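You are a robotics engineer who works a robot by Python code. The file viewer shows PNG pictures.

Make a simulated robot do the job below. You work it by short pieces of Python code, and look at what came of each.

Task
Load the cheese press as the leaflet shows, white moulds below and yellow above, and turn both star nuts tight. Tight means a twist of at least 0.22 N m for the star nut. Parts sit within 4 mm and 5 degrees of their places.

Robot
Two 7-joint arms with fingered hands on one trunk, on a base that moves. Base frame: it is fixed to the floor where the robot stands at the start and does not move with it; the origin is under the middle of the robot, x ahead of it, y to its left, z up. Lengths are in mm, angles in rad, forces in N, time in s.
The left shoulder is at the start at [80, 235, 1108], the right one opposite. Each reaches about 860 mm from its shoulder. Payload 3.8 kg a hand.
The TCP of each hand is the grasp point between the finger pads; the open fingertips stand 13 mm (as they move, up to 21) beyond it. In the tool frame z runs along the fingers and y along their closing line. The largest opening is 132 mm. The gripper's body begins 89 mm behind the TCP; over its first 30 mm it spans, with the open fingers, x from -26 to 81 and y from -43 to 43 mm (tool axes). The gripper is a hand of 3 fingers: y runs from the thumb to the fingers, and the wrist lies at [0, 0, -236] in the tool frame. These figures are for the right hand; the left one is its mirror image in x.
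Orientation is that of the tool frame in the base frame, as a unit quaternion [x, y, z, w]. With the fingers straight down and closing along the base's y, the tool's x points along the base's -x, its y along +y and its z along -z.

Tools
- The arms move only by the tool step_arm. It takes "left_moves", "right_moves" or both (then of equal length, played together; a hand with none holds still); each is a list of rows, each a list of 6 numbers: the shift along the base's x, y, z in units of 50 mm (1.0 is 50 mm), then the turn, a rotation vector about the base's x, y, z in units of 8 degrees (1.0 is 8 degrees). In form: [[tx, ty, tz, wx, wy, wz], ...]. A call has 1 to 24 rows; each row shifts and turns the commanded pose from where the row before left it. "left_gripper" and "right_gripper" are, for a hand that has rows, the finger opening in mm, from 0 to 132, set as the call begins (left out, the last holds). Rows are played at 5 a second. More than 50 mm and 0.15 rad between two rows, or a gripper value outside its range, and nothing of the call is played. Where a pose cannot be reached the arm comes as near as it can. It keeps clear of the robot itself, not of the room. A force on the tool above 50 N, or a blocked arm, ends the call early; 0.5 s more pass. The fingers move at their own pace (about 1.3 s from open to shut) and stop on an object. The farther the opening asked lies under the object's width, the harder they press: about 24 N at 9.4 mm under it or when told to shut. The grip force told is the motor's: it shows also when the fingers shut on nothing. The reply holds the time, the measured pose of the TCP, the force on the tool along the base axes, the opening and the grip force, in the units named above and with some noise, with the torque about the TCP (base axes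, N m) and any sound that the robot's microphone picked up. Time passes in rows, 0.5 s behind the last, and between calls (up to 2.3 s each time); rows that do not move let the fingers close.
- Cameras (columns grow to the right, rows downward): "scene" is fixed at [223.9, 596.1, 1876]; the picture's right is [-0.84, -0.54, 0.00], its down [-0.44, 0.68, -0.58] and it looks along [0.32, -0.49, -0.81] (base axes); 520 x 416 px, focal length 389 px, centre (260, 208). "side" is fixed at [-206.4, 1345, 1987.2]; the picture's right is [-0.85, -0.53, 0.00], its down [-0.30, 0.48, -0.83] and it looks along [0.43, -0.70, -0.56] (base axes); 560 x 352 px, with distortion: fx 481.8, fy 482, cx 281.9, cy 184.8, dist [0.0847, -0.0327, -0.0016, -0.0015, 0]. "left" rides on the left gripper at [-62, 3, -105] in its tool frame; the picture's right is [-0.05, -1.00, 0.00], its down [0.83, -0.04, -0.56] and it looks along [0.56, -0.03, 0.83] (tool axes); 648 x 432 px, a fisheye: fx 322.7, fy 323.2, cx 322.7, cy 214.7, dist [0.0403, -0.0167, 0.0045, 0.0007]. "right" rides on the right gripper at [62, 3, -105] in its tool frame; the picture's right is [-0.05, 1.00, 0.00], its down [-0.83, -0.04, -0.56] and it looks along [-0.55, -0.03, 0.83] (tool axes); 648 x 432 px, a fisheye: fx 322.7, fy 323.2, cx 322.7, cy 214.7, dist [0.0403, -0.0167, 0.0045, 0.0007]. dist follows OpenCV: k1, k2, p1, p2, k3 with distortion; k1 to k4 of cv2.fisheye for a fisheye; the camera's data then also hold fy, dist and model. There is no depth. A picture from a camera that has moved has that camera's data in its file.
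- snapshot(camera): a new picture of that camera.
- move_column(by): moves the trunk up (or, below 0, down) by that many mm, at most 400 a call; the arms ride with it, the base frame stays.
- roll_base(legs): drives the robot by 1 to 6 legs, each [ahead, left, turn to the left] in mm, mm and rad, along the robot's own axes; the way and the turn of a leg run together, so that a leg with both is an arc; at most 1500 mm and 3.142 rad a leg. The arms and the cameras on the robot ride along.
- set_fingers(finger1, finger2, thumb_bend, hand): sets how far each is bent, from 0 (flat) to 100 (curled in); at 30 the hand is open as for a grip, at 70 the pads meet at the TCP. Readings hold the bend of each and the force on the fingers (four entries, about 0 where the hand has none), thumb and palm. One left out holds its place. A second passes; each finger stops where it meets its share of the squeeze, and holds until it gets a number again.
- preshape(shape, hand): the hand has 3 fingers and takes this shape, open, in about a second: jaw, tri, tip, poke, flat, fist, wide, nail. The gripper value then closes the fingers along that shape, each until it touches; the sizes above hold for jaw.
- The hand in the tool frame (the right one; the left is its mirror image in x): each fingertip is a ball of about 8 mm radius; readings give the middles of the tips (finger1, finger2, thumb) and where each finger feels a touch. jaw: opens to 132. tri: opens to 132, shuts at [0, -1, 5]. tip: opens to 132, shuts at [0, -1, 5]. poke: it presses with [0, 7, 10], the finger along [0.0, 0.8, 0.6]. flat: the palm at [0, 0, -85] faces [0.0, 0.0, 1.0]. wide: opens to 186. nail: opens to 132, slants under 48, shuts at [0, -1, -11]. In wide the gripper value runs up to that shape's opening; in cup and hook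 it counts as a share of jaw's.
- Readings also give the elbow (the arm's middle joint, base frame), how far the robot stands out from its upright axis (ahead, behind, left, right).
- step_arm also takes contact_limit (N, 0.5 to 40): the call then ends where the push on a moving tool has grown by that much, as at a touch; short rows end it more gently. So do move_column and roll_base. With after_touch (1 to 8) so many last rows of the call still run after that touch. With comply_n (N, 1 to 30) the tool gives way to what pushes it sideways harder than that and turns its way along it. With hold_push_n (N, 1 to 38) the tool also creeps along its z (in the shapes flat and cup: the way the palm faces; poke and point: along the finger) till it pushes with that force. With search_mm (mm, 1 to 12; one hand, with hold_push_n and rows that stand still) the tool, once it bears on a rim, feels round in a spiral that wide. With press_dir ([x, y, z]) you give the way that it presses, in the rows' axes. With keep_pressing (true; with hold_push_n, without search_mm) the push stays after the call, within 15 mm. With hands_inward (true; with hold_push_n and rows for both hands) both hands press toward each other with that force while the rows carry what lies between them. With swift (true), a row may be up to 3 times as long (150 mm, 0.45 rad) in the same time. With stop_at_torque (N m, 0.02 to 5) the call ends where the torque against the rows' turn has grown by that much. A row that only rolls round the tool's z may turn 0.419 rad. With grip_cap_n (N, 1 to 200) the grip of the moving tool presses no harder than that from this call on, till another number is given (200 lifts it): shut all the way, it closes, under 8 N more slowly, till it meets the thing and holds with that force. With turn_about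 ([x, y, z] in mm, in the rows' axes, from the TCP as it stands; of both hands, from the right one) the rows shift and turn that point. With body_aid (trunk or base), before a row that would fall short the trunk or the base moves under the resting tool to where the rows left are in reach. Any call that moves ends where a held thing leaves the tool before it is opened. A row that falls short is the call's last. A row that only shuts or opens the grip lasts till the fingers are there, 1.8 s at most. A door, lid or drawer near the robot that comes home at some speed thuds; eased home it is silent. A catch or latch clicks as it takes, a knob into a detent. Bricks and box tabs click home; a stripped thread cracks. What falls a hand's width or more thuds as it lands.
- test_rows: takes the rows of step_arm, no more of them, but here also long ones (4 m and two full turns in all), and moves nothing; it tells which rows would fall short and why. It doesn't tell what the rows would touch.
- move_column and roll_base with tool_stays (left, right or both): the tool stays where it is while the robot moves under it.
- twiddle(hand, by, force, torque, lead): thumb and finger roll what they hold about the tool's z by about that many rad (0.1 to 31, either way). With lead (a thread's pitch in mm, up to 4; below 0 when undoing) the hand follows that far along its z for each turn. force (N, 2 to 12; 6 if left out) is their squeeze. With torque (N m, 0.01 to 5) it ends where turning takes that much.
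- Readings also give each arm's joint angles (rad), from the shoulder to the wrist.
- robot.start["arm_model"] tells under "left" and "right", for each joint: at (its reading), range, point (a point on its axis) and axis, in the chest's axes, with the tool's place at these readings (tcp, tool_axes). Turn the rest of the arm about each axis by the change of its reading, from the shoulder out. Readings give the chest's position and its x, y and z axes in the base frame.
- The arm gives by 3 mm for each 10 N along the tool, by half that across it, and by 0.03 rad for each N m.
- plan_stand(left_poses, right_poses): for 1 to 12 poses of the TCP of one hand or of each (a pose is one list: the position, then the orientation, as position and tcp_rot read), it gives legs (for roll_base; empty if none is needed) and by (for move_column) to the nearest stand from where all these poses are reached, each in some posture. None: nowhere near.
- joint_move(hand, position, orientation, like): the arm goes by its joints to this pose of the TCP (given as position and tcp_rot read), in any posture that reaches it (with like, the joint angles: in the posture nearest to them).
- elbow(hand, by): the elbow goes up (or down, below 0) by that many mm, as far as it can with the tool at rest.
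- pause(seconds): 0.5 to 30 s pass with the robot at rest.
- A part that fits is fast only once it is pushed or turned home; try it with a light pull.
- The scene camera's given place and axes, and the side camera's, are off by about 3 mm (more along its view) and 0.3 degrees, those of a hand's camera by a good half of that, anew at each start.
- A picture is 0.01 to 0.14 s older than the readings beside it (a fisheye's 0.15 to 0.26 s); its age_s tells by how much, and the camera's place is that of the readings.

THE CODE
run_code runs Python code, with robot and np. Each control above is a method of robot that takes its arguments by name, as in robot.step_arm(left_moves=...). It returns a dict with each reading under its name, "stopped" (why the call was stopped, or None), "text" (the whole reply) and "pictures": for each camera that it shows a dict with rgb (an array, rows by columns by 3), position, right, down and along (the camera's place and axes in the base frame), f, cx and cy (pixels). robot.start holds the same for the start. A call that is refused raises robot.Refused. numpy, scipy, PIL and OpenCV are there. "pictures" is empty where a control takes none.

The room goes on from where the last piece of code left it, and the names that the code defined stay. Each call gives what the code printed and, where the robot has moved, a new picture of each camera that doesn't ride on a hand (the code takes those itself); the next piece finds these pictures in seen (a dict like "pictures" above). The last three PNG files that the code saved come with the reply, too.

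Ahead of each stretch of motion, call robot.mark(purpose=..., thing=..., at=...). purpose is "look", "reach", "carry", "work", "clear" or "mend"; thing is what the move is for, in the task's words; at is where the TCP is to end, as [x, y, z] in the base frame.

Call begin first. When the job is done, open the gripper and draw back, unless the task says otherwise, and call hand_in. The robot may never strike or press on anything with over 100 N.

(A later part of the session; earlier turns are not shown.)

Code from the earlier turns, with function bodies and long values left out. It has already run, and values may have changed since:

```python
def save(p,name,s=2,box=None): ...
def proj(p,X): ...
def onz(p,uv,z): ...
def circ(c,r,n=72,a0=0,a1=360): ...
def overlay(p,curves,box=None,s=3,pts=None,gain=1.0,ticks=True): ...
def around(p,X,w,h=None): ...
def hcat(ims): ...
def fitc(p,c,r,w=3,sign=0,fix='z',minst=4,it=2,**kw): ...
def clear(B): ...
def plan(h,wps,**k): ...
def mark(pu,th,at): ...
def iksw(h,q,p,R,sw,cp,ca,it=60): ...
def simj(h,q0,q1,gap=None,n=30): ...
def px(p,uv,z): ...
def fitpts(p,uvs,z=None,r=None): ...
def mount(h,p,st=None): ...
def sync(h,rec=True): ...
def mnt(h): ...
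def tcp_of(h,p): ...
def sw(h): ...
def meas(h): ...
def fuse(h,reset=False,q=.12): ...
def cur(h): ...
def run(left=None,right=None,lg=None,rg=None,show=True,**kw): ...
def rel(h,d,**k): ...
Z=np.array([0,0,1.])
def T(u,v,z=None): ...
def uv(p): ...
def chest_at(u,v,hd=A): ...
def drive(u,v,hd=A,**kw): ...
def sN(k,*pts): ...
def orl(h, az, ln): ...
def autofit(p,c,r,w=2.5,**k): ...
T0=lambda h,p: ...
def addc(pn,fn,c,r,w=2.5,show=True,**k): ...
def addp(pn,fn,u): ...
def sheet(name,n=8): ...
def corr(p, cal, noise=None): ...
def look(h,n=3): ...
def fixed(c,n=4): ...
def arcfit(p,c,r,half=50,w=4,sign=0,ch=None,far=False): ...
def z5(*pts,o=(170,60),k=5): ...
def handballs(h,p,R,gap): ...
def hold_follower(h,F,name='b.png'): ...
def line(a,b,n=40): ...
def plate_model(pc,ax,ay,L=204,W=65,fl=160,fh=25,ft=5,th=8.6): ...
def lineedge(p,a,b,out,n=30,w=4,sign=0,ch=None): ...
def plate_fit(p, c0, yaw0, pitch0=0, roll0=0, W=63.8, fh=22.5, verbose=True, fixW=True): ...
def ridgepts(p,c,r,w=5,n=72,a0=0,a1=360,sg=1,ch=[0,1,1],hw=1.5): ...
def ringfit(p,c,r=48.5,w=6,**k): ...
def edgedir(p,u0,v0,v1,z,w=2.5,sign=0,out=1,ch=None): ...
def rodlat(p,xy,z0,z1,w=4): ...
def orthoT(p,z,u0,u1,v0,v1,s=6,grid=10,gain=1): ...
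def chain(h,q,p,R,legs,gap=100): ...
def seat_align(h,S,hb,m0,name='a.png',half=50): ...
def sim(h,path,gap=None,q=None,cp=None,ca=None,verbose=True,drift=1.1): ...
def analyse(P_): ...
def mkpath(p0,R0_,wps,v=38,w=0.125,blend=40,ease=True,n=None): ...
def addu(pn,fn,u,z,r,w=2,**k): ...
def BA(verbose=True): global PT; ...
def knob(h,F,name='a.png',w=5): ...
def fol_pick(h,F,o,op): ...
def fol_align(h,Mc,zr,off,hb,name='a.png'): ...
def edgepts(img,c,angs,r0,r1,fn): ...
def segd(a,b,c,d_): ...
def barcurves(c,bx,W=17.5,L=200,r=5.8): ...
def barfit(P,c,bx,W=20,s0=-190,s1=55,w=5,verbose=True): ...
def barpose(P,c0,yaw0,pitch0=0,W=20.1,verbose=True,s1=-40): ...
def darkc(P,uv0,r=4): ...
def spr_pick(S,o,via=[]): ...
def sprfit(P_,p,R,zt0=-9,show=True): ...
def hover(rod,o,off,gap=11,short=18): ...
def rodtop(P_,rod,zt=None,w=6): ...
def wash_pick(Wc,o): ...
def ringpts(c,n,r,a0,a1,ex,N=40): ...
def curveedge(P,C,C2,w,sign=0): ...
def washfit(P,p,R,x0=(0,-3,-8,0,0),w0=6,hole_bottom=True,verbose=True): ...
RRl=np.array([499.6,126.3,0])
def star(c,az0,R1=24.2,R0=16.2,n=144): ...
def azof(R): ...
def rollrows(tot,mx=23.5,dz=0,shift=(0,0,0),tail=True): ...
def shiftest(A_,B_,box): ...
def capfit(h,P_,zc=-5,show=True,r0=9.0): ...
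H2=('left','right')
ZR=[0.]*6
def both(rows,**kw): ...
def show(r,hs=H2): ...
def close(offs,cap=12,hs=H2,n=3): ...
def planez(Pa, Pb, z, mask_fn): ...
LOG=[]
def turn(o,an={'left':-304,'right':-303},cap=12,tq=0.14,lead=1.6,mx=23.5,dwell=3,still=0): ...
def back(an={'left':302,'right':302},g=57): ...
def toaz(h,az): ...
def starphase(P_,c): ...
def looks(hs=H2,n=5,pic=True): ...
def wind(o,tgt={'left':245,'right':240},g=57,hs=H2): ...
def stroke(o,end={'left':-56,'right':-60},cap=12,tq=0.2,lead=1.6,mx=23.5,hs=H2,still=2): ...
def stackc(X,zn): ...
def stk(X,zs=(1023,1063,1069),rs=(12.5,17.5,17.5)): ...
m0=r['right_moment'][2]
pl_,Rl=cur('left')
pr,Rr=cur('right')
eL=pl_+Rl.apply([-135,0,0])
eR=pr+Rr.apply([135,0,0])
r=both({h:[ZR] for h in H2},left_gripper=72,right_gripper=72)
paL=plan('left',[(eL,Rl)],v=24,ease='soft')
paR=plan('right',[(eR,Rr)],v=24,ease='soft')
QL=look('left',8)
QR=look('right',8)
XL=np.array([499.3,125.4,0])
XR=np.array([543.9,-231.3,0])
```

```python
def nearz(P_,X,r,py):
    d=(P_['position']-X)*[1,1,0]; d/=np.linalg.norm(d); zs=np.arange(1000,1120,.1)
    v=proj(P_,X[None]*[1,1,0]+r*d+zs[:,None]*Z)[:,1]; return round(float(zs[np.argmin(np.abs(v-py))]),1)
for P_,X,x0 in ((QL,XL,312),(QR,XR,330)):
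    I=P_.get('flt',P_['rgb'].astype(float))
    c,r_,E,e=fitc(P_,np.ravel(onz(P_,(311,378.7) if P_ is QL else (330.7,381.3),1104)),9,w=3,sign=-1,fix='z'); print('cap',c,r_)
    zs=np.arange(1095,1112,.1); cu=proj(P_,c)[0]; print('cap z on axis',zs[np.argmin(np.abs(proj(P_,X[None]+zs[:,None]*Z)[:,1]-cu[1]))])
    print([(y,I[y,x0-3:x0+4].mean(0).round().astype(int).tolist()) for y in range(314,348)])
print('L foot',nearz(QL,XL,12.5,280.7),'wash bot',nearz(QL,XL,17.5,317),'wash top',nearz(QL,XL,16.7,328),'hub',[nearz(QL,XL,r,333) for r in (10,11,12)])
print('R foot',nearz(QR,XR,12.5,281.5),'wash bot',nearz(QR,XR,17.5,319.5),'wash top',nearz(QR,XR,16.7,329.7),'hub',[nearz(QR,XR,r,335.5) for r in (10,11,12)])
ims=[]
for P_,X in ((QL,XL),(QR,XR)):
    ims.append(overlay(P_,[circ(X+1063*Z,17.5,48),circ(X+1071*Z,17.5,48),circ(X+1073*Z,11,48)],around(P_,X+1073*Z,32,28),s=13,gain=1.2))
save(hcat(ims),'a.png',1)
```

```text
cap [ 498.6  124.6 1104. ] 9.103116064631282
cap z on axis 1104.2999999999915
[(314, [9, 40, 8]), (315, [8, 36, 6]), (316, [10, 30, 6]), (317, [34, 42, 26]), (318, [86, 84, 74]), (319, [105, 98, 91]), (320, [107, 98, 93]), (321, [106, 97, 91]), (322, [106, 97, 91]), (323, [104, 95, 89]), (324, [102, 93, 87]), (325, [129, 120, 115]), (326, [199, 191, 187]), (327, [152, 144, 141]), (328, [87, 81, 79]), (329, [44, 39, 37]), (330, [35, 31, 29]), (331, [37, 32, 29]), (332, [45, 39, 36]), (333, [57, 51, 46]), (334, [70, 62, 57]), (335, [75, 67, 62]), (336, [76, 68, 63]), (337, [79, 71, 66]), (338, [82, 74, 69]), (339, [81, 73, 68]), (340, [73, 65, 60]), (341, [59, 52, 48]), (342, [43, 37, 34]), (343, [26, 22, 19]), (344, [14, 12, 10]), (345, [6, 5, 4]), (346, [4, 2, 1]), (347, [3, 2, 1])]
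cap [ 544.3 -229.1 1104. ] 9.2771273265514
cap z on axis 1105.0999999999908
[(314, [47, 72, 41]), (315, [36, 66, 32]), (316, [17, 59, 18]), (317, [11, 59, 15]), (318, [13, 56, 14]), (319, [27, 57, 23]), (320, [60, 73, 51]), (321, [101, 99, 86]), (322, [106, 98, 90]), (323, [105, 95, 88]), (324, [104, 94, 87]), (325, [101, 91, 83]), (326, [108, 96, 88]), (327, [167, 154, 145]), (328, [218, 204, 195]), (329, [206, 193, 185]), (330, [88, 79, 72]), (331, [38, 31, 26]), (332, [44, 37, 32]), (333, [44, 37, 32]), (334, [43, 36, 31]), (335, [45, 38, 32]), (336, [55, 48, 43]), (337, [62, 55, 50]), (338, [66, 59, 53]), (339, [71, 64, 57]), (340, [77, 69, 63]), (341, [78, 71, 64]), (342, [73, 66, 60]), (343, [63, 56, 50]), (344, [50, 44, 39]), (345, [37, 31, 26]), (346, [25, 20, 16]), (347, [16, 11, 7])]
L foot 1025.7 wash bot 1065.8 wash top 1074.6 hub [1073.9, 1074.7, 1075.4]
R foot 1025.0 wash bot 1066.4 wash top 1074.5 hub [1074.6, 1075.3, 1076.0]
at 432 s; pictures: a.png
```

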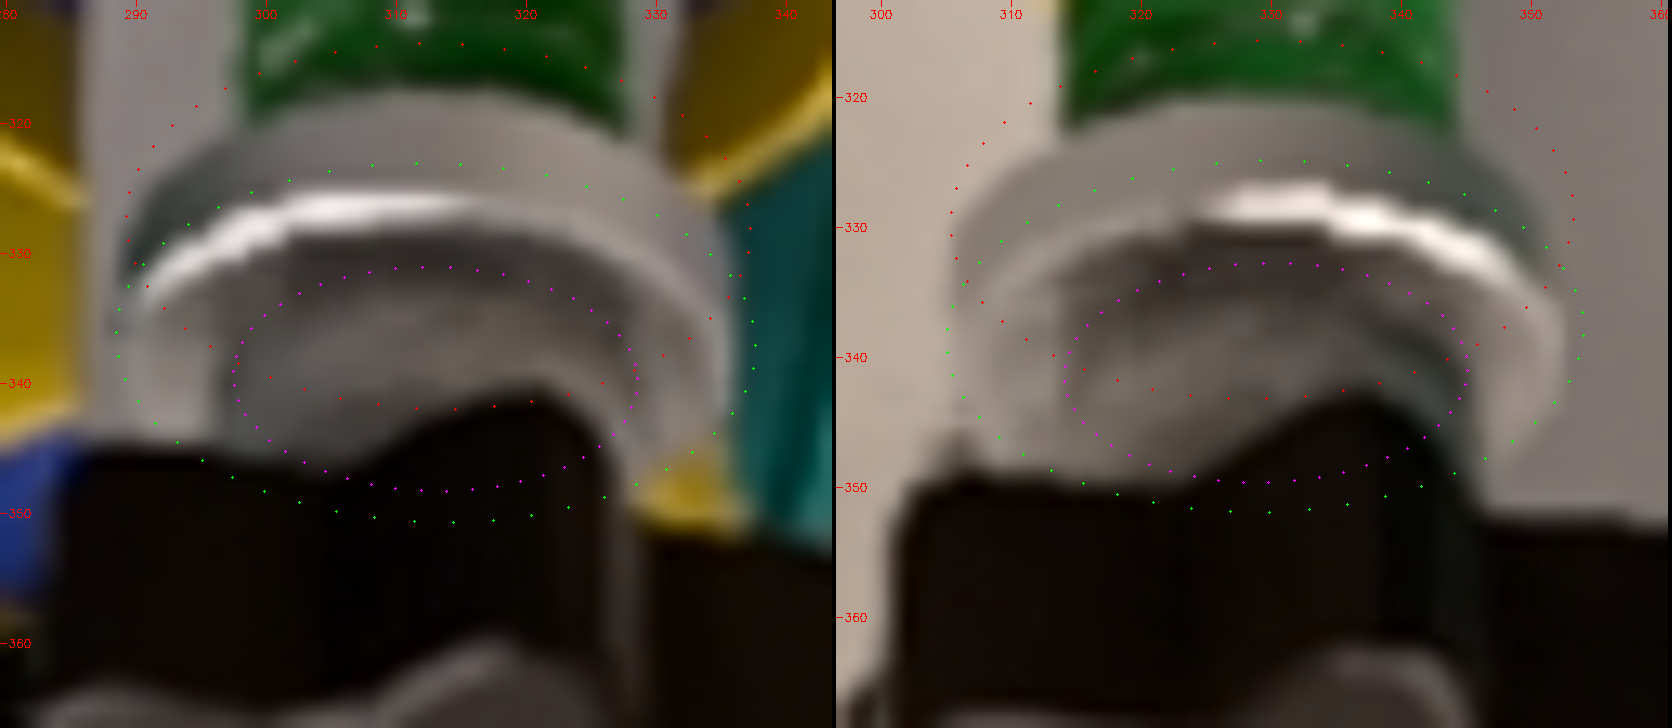

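```python
pl_,Rl=cur('left'); pr,Rr=cur('right')
eL=T(520,310,1130); eR=T(500,-520,1130)
paL=plan('left',[(eL,Rl)],v=26,ease='soft'); paR=plan('right',[(eR,Rr)],v=26,ease='soft')
sim('left',paL,gap=72); sim('right',paR,gap=72)
mark('clear','cheese press',eL)
run(left=paL,right=paR)
QL2=look('left',5); QR2=look('right',5); SCf=fixed('scene',8); SDf=fixed('side',8)
save(hcat([overlay(QL2,[],(230,190,400,432),s=4,gain=1.3,ticks=False),overlay(QR2,[],(250,190,430,432),s=4,gain=1.3,ticks=False)]),'a.png',1)
save(hcat([overlay(SCf,[],(225,100,355,300),s=4,gain=1.2,ticks=False),overlay(SDf,[],(255,105,365,255),s=5.4,gain=1.2,ticks=False)]),'b.png',1)
```

```text
left rows 8 err 0.0 hand {'rodL': 127, 'rodR': 472, 'leaf': 350} arm {'rodL': 205, 'rodR': 427, 'leaf': 483} elbow [ 224.  444. 1226.] swivel 83 reach 344-416 q [1.66, 2.02, -0.68, 1.87, -1.04, 2.01, 0.55]
right rows 8 err 0.0 hand {'rodL': 463, 'rodR': 124, 'leaf': 586} arm {'rodL': 441, 'rodR': 209, 'leaf': 664} elbow [ 357. -624. 1224.] swivel 81 reach 314-386 q [1.78, 2.01, -0.71, 2.0, 2.19, -2.01, -2.12]
t 434.4 stopped: None
  left [479.4, 371.2, 1130.0] z [0.006, -0.002, -1.0] yaz -170.2 F [-0.6, -0.6, -0.6] M [-0.01, 0.0, 0.01] gap 72.3 g 0.2 elb [225.0, 443.4, 1224.8] q [1.66, 2.02, -0.66, 1.87, -1.03, 2.01, 0.55]
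  right [558.9, -455.3, 1129.0] z [-0.003, 0.01, -1.0] yaz 166.0 F [0.1, -1.1, 0.3] M [-0.01, -0.01, 0.02] gap 71.9 g 0.1 elb [356.2, -623.6, 1223.3] q [1.82, 2.01, -0.75, 2.0, 2.19, -2.01, -2.12]
  >> left joints allow a turn about the tool's z of: [3.491, -2.443]
  >> right joints allow a turn about the tool's z of: [5.585, -0.873]
  est left [ 478.7  370.8 1129.9] swivel 83 reach 416
  est right [ 559.5 -455.5 1129.6] swivel 81 reach 387
at 434 s; pictures: scene, side, a.png, b.png
```

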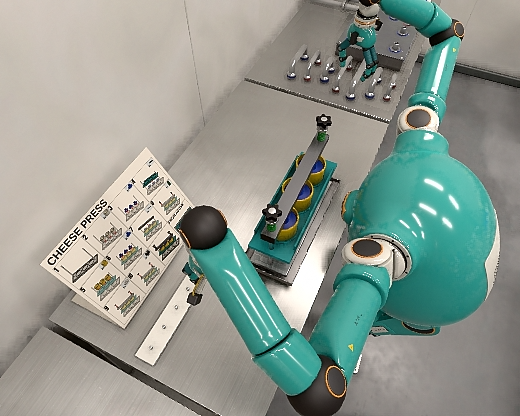

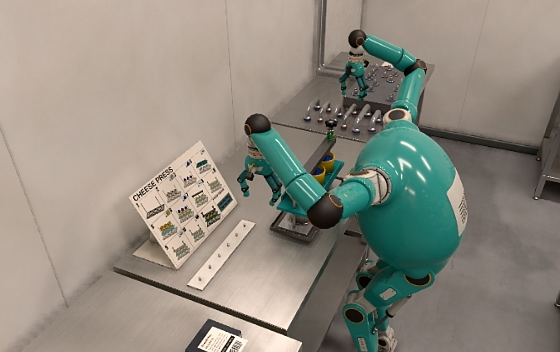

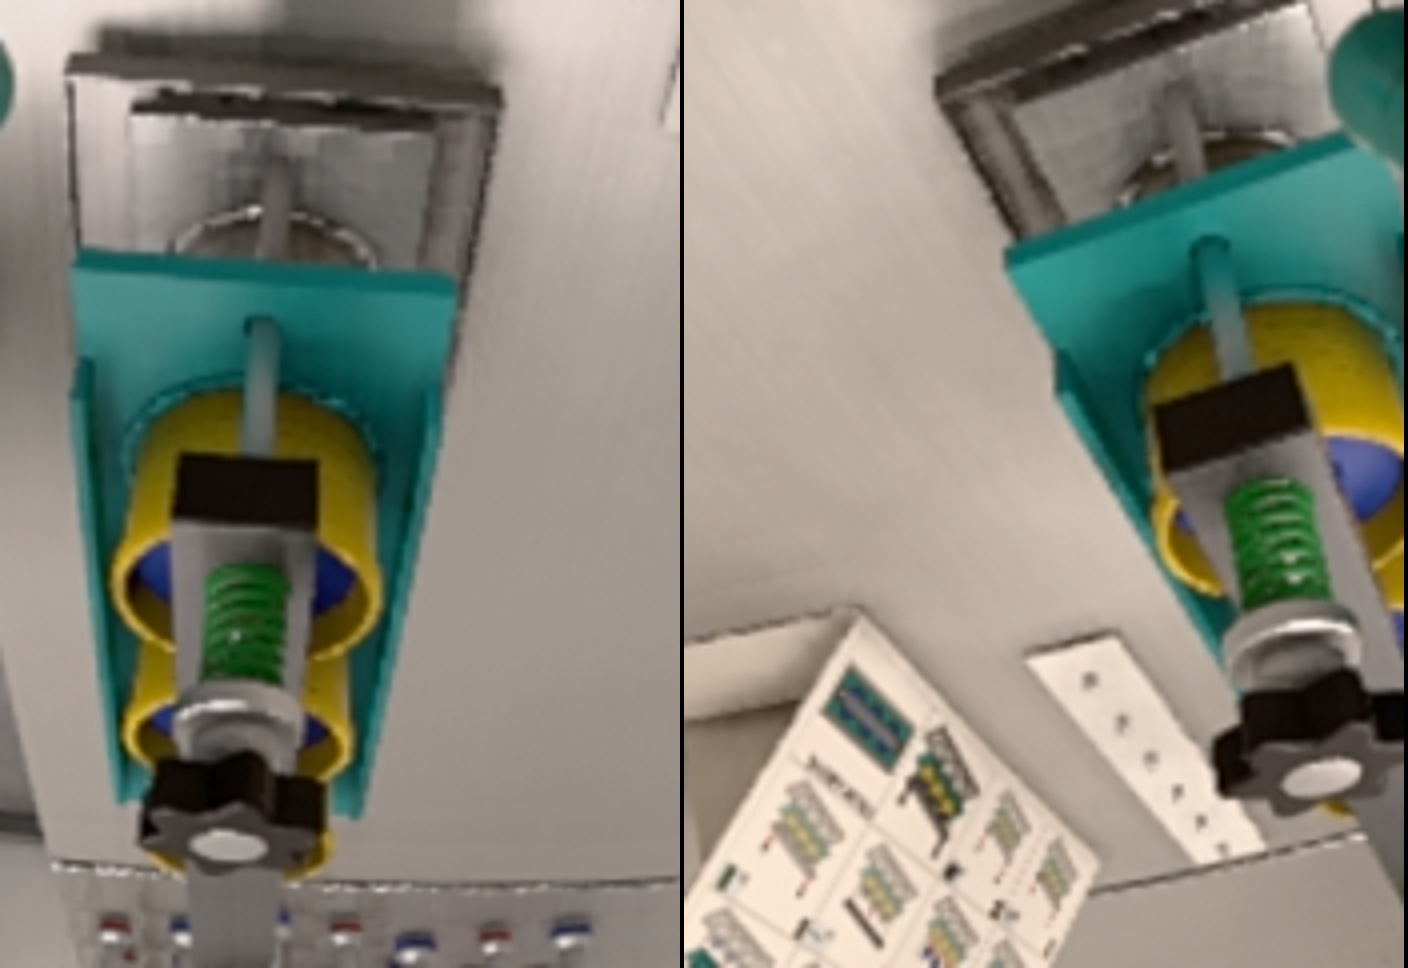

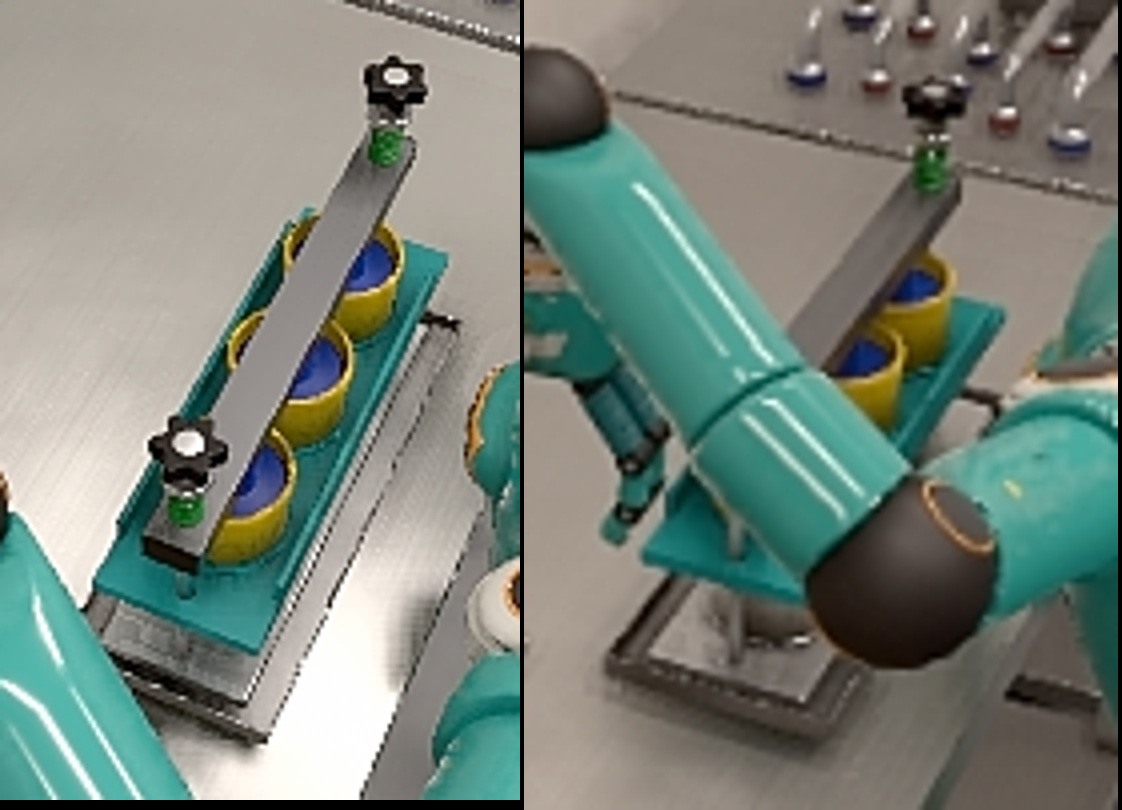

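```python
ims=[]
for P_,X,ph in ((QL2,XL,28),(QR2,XR,4)):
    uv0=proj(P_,X+1104.5*Z)[0]; c,r_,E,e=fitc(P_,X+1104.5*Z,9,w=4,sign=-1,it=3)
    print(c,r_,starphase(P_,c),ph)
    ims.append(overlay(P_,[star(c-1*Z,ph,23.7,15.9)],around(P_,c,32,22),s=12,gain=2))
save(hcat(ims),'a.png',1)
```

```text
[ 498.5  129.1 1104.5] 9.115096844288546 29.0 28
[ 544.3 -231.4 1104.5] 9.191888390498773 4.0 4
at 434 s; pictures: a.png
```

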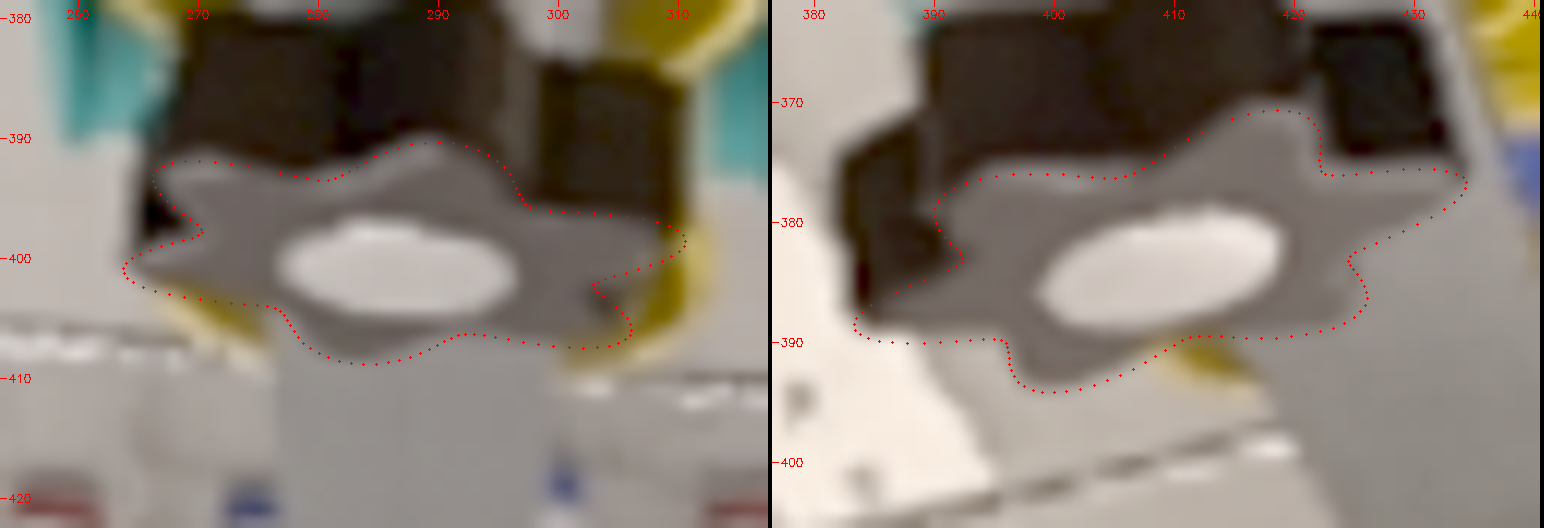

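Request:
hand_in()

```text
Handed in.
```

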